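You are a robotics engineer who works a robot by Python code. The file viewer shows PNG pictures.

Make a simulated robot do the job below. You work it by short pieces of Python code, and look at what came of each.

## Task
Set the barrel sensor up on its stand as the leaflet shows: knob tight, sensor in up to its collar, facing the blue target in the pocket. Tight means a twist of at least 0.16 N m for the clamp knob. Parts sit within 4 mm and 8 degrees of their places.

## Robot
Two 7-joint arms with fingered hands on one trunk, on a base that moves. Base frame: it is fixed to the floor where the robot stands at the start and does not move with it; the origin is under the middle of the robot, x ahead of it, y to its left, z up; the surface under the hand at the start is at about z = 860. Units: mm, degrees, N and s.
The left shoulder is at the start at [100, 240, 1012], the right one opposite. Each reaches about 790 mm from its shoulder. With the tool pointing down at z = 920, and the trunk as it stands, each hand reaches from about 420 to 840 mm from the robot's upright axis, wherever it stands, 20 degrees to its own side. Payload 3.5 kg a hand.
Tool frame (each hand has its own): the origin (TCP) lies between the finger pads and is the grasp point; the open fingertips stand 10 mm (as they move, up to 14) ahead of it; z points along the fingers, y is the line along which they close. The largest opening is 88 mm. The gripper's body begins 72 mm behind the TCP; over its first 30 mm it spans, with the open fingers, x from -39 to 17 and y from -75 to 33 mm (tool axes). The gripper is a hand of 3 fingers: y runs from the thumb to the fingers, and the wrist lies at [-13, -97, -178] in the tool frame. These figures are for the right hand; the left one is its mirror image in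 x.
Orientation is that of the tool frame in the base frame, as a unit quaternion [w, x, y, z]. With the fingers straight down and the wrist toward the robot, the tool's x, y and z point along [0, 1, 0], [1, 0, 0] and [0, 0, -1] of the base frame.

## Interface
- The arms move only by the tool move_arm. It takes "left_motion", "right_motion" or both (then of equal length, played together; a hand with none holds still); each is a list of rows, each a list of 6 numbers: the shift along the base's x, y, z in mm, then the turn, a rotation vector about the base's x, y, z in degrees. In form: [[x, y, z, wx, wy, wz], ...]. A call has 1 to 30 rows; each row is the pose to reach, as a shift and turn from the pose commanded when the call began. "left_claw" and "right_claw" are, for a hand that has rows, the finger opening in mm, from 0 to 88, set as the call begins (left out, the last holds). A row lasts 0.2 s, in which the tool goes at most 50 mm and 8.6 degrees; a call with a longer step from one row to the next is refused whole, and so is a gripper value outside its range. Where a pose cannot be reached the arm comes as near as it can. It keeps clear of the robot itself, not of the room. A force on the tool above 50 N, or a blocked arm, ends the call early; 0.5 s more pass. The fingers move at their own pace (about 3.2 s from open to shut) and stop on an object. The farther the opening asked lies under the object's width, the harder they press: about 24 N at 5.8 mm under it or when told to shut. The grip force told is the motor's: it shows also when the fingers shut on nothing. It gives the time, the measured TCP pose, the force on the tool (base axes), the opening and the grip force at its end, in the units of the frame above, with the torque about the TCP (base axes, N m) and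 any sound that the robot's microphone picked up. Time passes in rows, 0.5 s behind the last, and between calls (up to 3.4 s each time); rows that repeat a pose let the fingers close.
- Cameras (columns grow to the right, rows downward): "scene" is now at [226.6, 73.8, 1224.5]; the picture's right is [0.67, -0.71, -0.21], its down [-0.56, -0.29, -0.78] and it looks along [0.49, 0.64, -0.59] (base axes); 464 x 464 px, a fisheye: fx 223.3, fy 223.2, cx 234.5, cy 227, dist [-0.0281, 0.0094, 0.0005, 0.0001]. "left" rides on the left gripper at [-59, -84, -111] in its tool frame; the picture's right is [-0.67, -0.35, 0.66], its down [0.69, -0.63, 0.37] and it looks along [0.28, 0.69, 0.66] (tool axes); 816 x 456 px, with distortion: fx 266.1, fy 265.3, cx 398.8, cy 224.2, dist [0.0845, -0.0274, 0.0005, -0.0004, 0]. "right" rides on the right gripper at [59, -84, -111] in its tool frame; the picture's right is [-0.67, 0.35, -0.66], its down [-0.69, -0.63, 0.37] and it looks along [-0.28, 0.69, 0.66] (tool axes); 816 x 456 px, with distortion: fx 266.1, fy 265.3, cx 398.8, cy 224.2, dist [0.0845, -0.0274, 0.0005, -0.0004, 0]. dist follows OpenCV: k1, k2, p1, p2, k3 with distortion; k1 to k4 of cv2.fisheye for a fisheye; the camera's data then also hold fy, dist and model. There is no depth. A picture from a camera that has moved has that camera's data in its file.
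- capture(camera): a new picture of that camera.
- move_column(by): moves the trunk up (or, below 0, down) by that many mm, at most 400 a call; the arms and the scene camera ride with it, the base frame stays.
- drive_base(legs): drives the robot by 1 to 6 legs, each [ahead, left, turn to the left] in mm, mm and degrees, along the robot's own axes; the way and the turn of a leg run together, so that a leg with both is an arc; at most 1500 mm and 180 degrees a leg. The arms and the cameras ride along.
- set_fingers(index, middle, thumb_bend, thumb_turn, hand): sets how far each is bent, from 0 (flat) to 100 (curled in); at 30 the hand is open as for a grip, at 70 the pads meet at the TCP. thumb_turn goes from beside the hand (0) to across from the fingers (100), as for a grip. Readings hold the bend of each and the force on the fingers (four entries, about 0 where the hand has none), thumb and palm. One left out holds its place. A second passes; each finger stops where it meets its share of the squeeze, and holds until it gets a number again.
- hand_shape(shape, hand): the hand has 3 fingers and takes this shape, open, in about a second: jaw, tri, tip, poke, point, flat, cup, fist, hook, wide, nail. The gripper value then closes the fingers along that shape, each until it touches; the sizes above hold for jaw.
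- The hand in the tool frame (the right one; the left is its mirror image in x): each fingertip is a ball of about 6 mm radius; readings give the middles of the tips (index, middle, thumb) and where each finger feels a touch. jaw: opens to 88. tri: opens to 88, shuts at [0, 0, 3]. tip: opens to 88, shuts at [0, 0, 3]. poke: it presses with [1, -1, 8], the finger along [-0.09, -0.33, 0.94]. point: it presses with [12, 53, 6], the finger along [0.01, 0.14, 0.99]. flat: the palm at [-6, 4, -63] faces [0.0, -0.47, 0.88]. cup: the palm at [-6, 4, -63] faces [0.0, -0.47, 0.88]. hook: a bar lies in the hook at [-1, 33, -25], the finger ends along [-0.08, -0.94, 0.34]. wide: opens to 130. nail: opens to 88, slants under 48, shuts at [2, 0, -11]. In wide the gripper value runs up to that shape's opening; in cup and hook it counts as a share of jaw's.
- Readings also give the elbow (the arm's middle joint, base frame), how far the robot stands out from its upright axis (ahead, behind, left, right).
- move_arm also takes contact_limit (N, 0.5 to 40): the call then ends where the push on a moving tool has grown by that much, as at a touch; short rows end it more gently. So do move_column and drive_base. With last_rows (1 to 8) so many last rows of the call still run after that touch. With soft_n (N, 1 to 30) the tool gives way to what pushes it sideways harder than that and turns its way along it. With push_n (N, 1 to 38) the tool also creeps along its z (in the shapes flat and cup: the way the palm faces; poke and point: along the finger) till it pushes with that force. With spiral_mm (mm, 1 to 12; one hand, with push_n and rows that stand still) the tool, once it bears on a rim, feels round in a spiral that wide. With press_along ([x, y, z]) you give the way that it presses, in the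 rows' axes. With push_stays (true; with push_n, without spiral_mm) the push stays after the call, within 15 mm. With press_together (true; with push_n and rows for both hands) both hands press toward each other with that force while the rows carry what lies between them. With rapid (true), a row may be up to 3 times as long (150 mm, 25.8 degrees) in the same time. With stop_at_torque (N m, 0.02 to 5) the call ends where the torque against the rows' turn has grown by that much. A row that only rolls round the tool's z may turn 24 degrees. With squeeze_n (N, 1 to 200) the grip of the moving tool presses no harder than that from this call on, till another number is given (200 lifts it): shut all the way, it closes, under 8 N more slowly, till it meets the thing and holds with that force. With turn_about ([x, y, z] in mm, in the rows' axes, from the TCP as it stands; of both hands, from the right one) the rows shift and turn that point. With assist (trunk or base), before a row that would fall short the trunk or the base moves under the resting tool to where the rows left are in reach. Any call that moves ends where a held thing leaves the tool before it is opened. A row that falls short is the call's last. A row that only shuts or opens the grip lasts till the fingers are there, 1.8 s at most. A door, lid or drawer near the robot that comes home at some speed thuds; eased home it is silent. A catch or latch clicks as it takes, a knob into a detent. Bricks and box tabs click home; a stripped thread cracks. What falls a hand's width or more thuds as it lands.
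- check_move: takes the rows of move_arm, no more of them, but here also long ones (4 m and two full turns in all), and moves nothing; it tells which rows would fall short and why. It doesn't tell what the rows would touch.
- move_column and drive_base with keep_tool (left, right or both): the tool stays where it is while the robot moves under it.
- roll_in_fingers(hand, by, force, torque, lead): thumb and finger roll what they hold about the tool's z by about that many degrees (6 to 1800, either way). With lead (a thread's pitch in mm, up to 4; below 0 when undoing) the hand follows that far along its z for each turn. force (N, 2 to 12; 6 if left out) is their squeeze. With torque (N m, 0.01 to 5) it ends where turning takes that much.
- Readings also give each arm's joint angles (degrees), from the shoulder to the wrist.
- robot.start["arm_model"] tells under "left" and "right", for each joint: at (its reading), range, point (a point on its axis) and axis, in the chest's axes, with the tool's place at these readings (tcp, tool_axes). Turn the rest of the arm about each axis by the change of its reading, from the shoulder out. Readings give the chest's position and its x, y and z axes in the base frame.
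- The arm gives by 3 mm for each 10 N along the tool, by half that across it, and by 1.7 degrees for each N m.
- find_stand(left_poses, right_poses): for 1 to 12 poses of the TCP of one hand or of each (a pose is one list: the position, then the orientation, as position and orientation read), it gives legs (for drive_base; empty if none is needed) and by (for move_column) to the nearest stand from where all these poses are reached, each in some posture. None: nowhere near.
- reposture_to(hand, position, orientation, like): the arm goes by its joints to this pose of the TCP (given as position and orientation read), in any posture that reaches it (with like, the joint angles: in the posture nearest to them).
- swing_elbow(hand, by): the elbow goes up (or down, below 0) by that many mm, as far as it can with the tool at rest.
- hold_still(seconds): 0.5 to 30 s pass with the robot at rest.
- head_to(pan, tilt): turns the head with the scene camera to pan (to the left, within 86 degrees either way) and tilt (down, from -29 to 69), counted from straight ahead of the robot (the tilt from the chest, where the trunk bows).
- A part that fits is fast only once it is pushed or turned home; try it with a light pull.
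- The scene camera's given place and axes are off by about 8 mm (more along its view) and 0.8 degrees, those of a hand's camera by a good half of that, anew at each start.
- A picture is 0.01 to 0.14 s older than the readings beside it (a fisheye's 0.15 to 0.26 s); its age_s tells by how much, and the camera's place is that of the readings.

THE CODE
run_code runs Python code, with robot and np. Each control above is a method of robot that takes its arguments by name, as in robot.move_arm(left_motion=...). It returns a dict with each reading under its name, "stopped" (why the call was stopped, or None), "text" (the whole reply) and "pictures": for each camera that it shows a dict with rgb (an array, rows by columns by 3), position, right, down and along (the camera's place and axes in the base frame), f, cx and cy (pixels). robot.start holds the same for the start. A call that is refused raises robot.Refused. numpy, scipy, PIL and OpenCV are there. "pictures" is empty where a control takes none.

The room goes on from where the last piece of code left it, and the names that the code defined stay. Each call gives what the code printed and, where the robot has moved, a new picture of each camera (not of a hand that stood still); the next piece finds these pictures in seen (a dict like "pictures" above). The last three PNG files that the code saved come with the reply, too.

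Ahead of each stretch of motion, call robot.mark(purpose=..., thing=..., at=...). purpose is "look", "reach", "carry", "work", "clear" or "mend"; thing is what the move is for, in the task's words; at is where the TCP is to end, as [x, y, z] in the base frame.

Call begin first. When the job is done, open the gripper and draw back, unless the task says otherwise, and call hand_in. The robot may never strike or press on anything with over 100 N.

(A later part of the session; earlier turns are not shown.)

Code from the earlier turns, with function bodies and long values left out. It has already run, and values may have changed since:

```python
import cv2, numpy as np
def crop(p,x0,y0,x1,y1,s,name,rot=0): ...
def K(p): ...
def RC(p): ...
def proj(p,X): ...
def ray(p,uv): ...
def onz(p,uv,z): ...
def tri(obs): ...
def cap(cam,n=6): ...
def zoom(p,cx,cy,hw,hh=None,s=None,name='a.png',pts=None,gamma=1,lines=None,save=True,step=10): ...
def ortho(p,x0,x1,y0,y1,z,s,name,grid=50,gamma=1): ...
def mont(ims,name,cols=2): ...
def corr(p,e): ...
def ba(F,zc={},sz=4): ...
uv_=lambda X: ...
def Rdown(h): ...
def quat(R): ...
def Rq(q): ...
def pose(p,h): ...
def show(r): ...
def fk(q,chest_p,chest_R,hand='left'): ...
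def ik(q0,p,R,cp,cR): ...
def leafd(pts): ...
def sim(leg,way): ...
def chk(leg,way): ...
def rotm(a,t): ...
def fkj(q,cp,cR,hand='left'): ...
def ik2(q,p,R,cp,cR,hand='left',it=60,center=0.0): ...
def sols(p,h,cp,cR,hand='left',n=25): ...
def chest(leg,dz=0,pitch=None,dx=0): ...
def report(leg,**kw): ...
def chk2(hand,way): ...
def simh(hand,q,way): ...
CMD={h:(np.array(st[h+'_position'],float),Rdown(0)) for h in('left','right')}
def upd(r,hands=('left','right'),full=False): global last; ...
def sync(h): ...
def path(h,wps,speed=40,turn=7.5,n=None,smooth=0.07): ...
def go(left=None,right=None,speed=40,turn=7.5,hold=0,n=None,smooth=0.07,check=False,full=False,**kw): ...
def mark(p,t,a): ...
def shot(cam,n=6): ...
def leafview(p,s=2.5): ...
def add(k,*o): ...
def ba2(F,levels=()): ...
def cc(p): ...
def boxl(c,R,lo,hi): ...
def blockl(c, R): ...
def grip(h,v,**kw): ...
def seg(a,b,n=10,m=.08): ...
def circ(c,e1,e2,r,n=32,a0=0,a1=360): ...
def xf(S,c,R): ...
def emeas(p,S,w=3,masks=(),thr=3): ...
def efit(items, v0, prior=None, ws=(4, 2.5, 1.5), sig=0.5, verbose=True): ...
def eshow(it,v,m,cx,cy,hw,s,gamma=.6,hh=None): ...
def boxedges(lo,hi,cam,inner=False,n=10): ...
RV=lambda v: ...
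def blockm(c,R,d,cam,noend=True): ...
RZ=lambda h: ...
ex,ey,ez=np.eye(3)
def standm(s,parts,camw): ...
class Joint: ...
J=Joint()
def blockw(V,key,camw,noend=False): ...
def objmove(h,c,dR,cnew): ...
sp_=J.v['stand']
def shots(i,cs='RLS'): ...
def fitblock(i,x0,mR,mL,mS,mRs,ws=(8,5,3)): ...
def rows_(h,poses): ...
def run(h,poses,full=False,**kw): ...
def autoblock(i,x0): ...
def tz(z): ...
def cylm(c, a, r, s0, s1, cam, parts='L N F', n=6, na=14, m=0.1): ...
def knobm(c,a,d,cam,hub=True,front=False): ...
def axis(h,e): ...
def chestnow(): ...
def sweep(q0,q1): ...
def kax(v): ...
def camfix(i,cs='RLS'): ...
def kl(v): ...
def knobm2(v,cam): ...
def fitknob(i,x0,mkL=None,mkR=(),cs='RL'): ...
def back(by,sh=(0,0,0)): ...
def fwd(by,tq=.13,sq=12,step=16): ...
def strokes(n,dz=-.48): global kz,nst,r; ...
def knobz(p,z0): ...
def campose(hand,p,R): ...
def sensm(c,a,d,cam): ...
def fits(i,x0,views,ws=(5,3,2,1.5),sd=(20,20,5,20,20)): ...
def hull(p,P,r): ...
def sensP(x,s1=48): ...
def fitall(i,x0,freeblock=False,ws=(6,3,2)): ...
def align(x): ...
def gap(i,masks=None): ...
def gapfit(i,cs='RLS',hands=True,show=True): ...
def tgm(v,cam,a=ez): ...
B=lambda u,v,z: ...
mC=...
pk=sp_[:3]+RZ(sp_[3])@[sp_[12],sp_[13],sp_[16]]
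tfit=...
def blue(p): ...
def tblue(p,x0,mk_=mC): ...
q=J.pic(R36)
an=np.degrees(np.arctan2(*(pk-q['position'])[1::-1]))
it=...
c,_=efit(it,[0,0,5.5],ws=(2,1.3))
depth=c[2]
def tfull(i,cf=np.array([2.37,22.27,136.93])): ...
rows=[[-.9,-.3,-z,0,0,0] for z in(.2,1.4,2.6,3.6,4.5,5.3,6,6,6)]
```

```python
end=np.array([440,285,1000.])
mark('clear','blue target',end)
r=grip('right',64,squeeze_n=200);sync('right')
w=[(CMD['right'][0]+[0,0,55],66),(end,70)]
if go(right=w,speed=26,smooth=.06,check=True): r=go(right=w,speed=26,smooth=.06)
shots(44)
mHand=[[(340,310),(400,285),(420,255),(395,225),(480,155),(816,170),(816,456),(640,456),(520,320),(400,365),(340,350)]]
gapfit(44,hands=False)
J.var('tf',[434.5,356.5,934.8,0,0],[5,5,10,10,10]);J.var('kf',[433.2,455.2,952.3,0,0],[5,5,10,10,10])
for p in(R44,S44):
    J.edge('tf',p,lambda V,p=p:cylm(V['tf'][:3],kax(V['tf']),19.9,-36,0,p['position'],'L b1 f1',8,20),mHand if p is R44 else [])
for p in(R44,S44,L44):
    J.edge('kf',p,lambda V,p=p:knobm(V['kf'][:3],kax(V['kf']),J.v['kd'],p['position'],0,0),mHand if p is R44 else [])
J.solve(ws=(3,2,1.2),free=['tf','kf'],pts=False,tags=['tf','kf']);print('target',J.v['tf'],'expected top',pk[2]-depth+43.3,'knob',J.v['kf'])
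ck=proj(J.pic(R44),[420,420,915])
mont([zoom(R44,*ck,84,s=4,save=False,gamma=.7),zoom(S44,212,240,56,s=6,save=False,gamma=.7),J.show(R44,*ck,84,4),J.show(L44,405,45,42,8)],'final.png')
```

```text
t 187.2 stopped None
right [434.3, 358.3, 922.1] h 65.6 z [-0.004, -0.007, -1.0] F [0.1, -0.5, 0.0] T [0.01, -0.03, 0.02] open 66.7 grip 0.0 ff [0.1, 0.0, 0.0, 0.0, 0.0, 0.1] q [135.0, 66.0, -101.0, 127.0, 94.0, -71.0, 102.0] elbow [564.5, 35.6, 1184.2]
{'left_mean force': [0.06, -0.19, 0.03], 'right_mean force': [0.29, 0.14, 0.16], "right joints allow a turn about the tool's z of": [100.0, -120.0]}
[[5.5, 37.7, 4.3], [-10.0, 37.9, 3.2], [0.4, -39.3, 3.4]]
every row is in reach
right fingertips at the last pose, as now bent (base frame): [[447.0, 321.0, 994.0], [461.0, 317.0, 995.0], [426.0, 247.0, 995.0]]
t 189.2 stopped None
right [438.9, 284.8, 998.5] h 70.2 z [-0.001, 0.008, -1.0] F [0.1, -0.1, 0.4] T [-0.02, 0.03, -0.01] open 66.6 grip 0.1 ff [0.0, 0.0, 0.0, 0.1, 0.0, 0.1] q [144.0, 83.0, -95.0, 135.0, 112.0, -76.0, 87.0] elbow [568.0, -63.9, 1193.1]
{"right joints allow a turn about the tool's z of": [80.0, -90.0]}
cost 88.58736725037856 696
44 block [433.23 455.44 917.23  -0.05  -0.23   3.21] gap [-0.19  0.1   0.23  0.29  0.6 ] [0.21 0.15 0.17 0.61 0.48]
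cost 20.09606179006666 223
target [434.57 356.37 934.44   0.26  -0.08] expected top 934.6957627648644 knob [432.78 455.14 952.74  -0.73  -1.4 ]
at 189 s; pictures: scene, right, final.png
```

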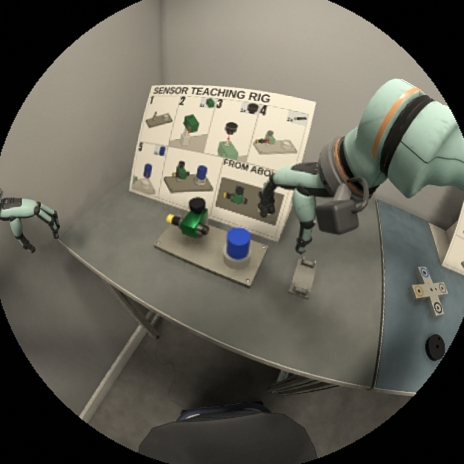

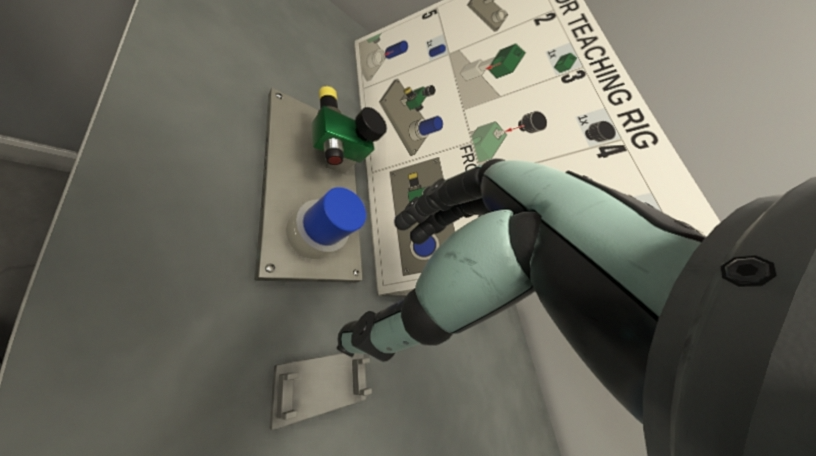

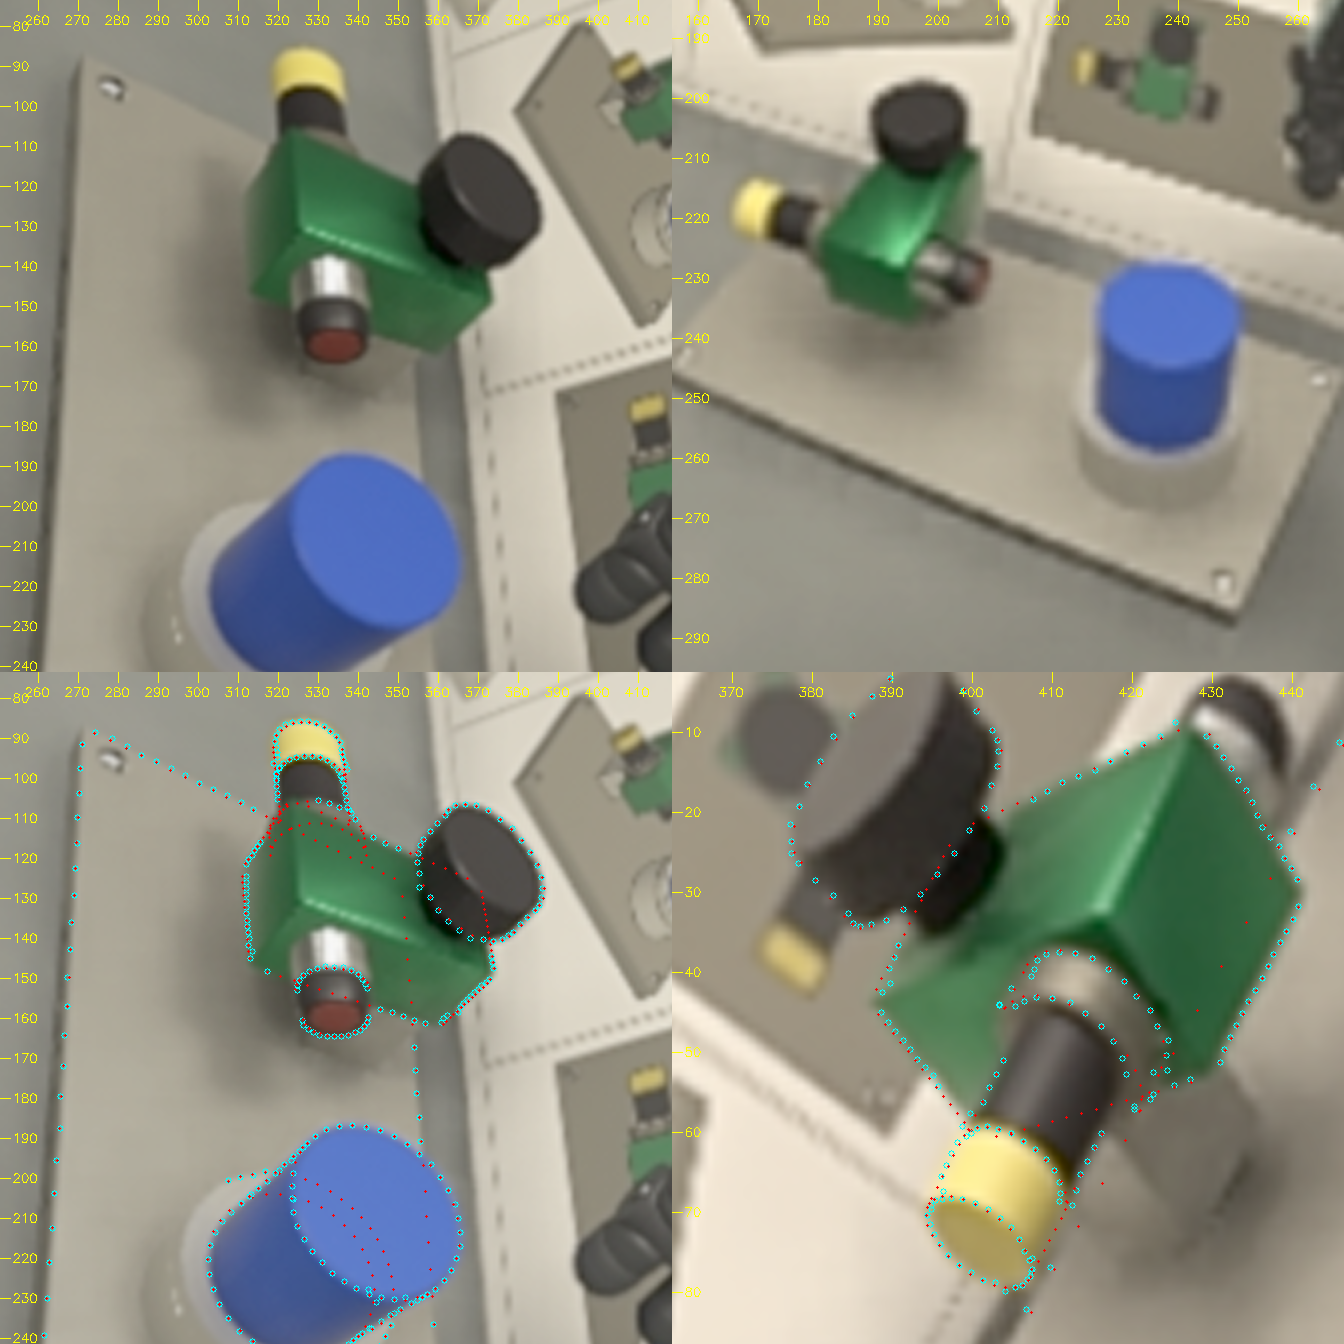

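```python
def unwrap(p):
    q=J.pic(p);k=J.v['kf'];an=np.degrees(np.arctan2(*(q['position']-k[:3])[1::-1]))
    a=np.radians(np.arange(a0,a1,.25));z=np.arange(951.5,941.5,-.1);A,Zz=np.meshgrid(a,z)
    uv=proj(q,np.stack([k[0]+15.1*np.cos(A),k[1]+15.1*np.sin(A),Zz],-1)).astype(np.float32)
    g=cv2.remap(p['rgb'].astype(np.float32).mean(2),uv[...,0],uv[...,1],cv2.INTER_CUBIC);g=g-cv2.GaussianBlur(g,(0,0),25)
    return np.dstack([np.clip(128+g*25,0,255)]*3).astype(np.uint8)
Lb=dict(L30);Lb['rgb']=np.mean([L25['rgb'],L30['rgb'],L31['rgb']],0).round().astype(np.uint8)
La=dict(L44);La['rgb']=cap('left',20)['rgb']
def enh(p):
    q=dict(p);q['rgb']=np.clip((p['rgb'].astype(float)-8)*5,0,255).astype(np.uint8);return q
mont([zoom(enh(p),391,18,18,s=16,save=False) for p in(L25,L30,L38,La)],'kn.png')
a0,a1=95,225
mont([unwrap(p) for p in(L30,L31,L44,La,R30,R31)],'kn2.png',2)
mont([zoom(R28,553,113,24,s=14,save=False,gamma=.5),zoom(R43,415,125,32,s=10,save=False,gamma=.5)],'kn3.png')
```

```text
at 189 s; pictures: kn.png, kn2.png, kn3.png
```

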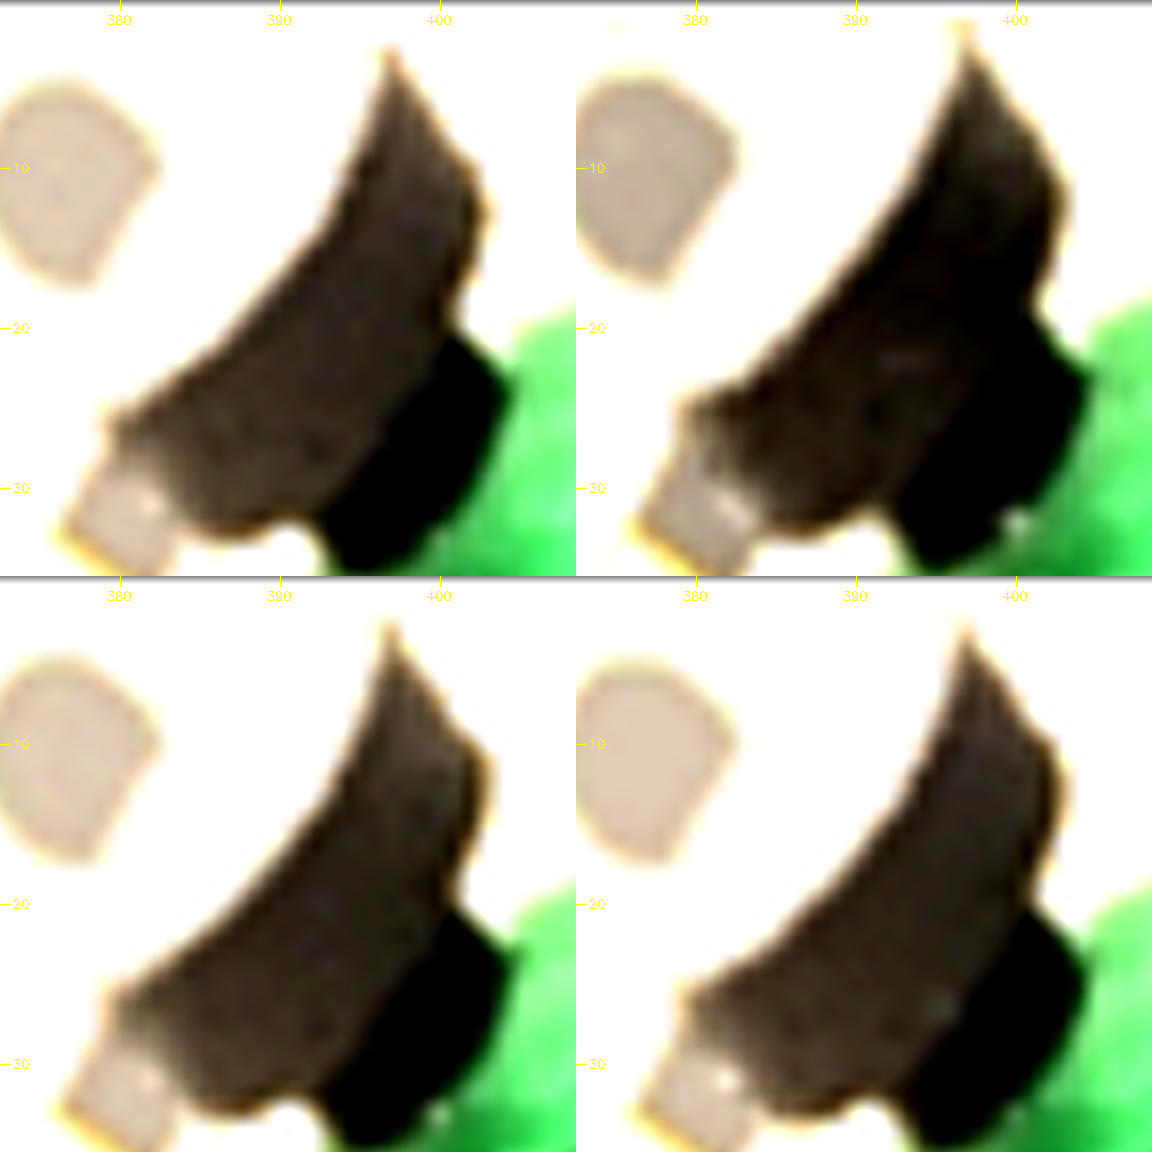

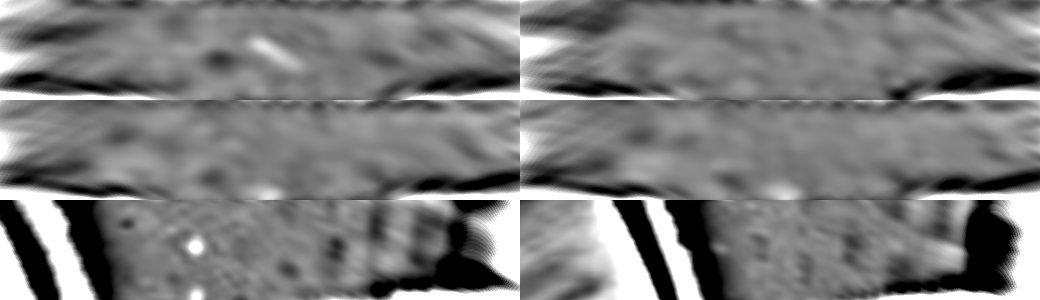

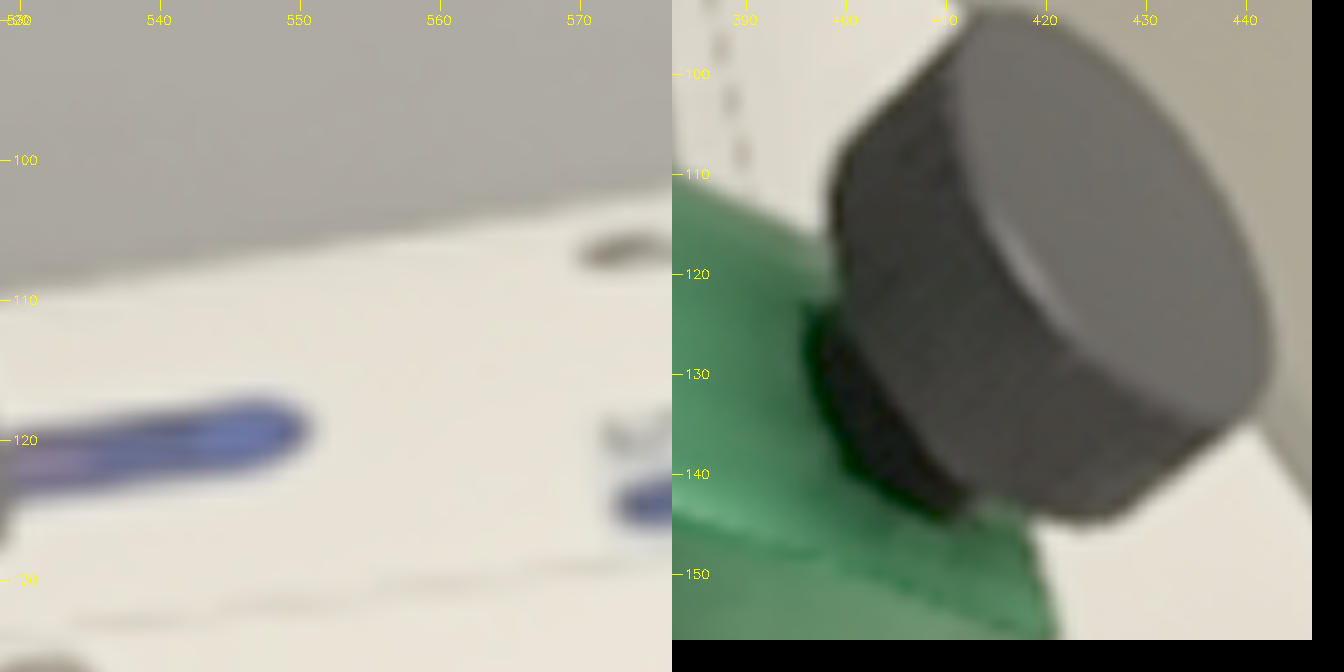

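Request:
hand_in()

```text
Handed in.
```

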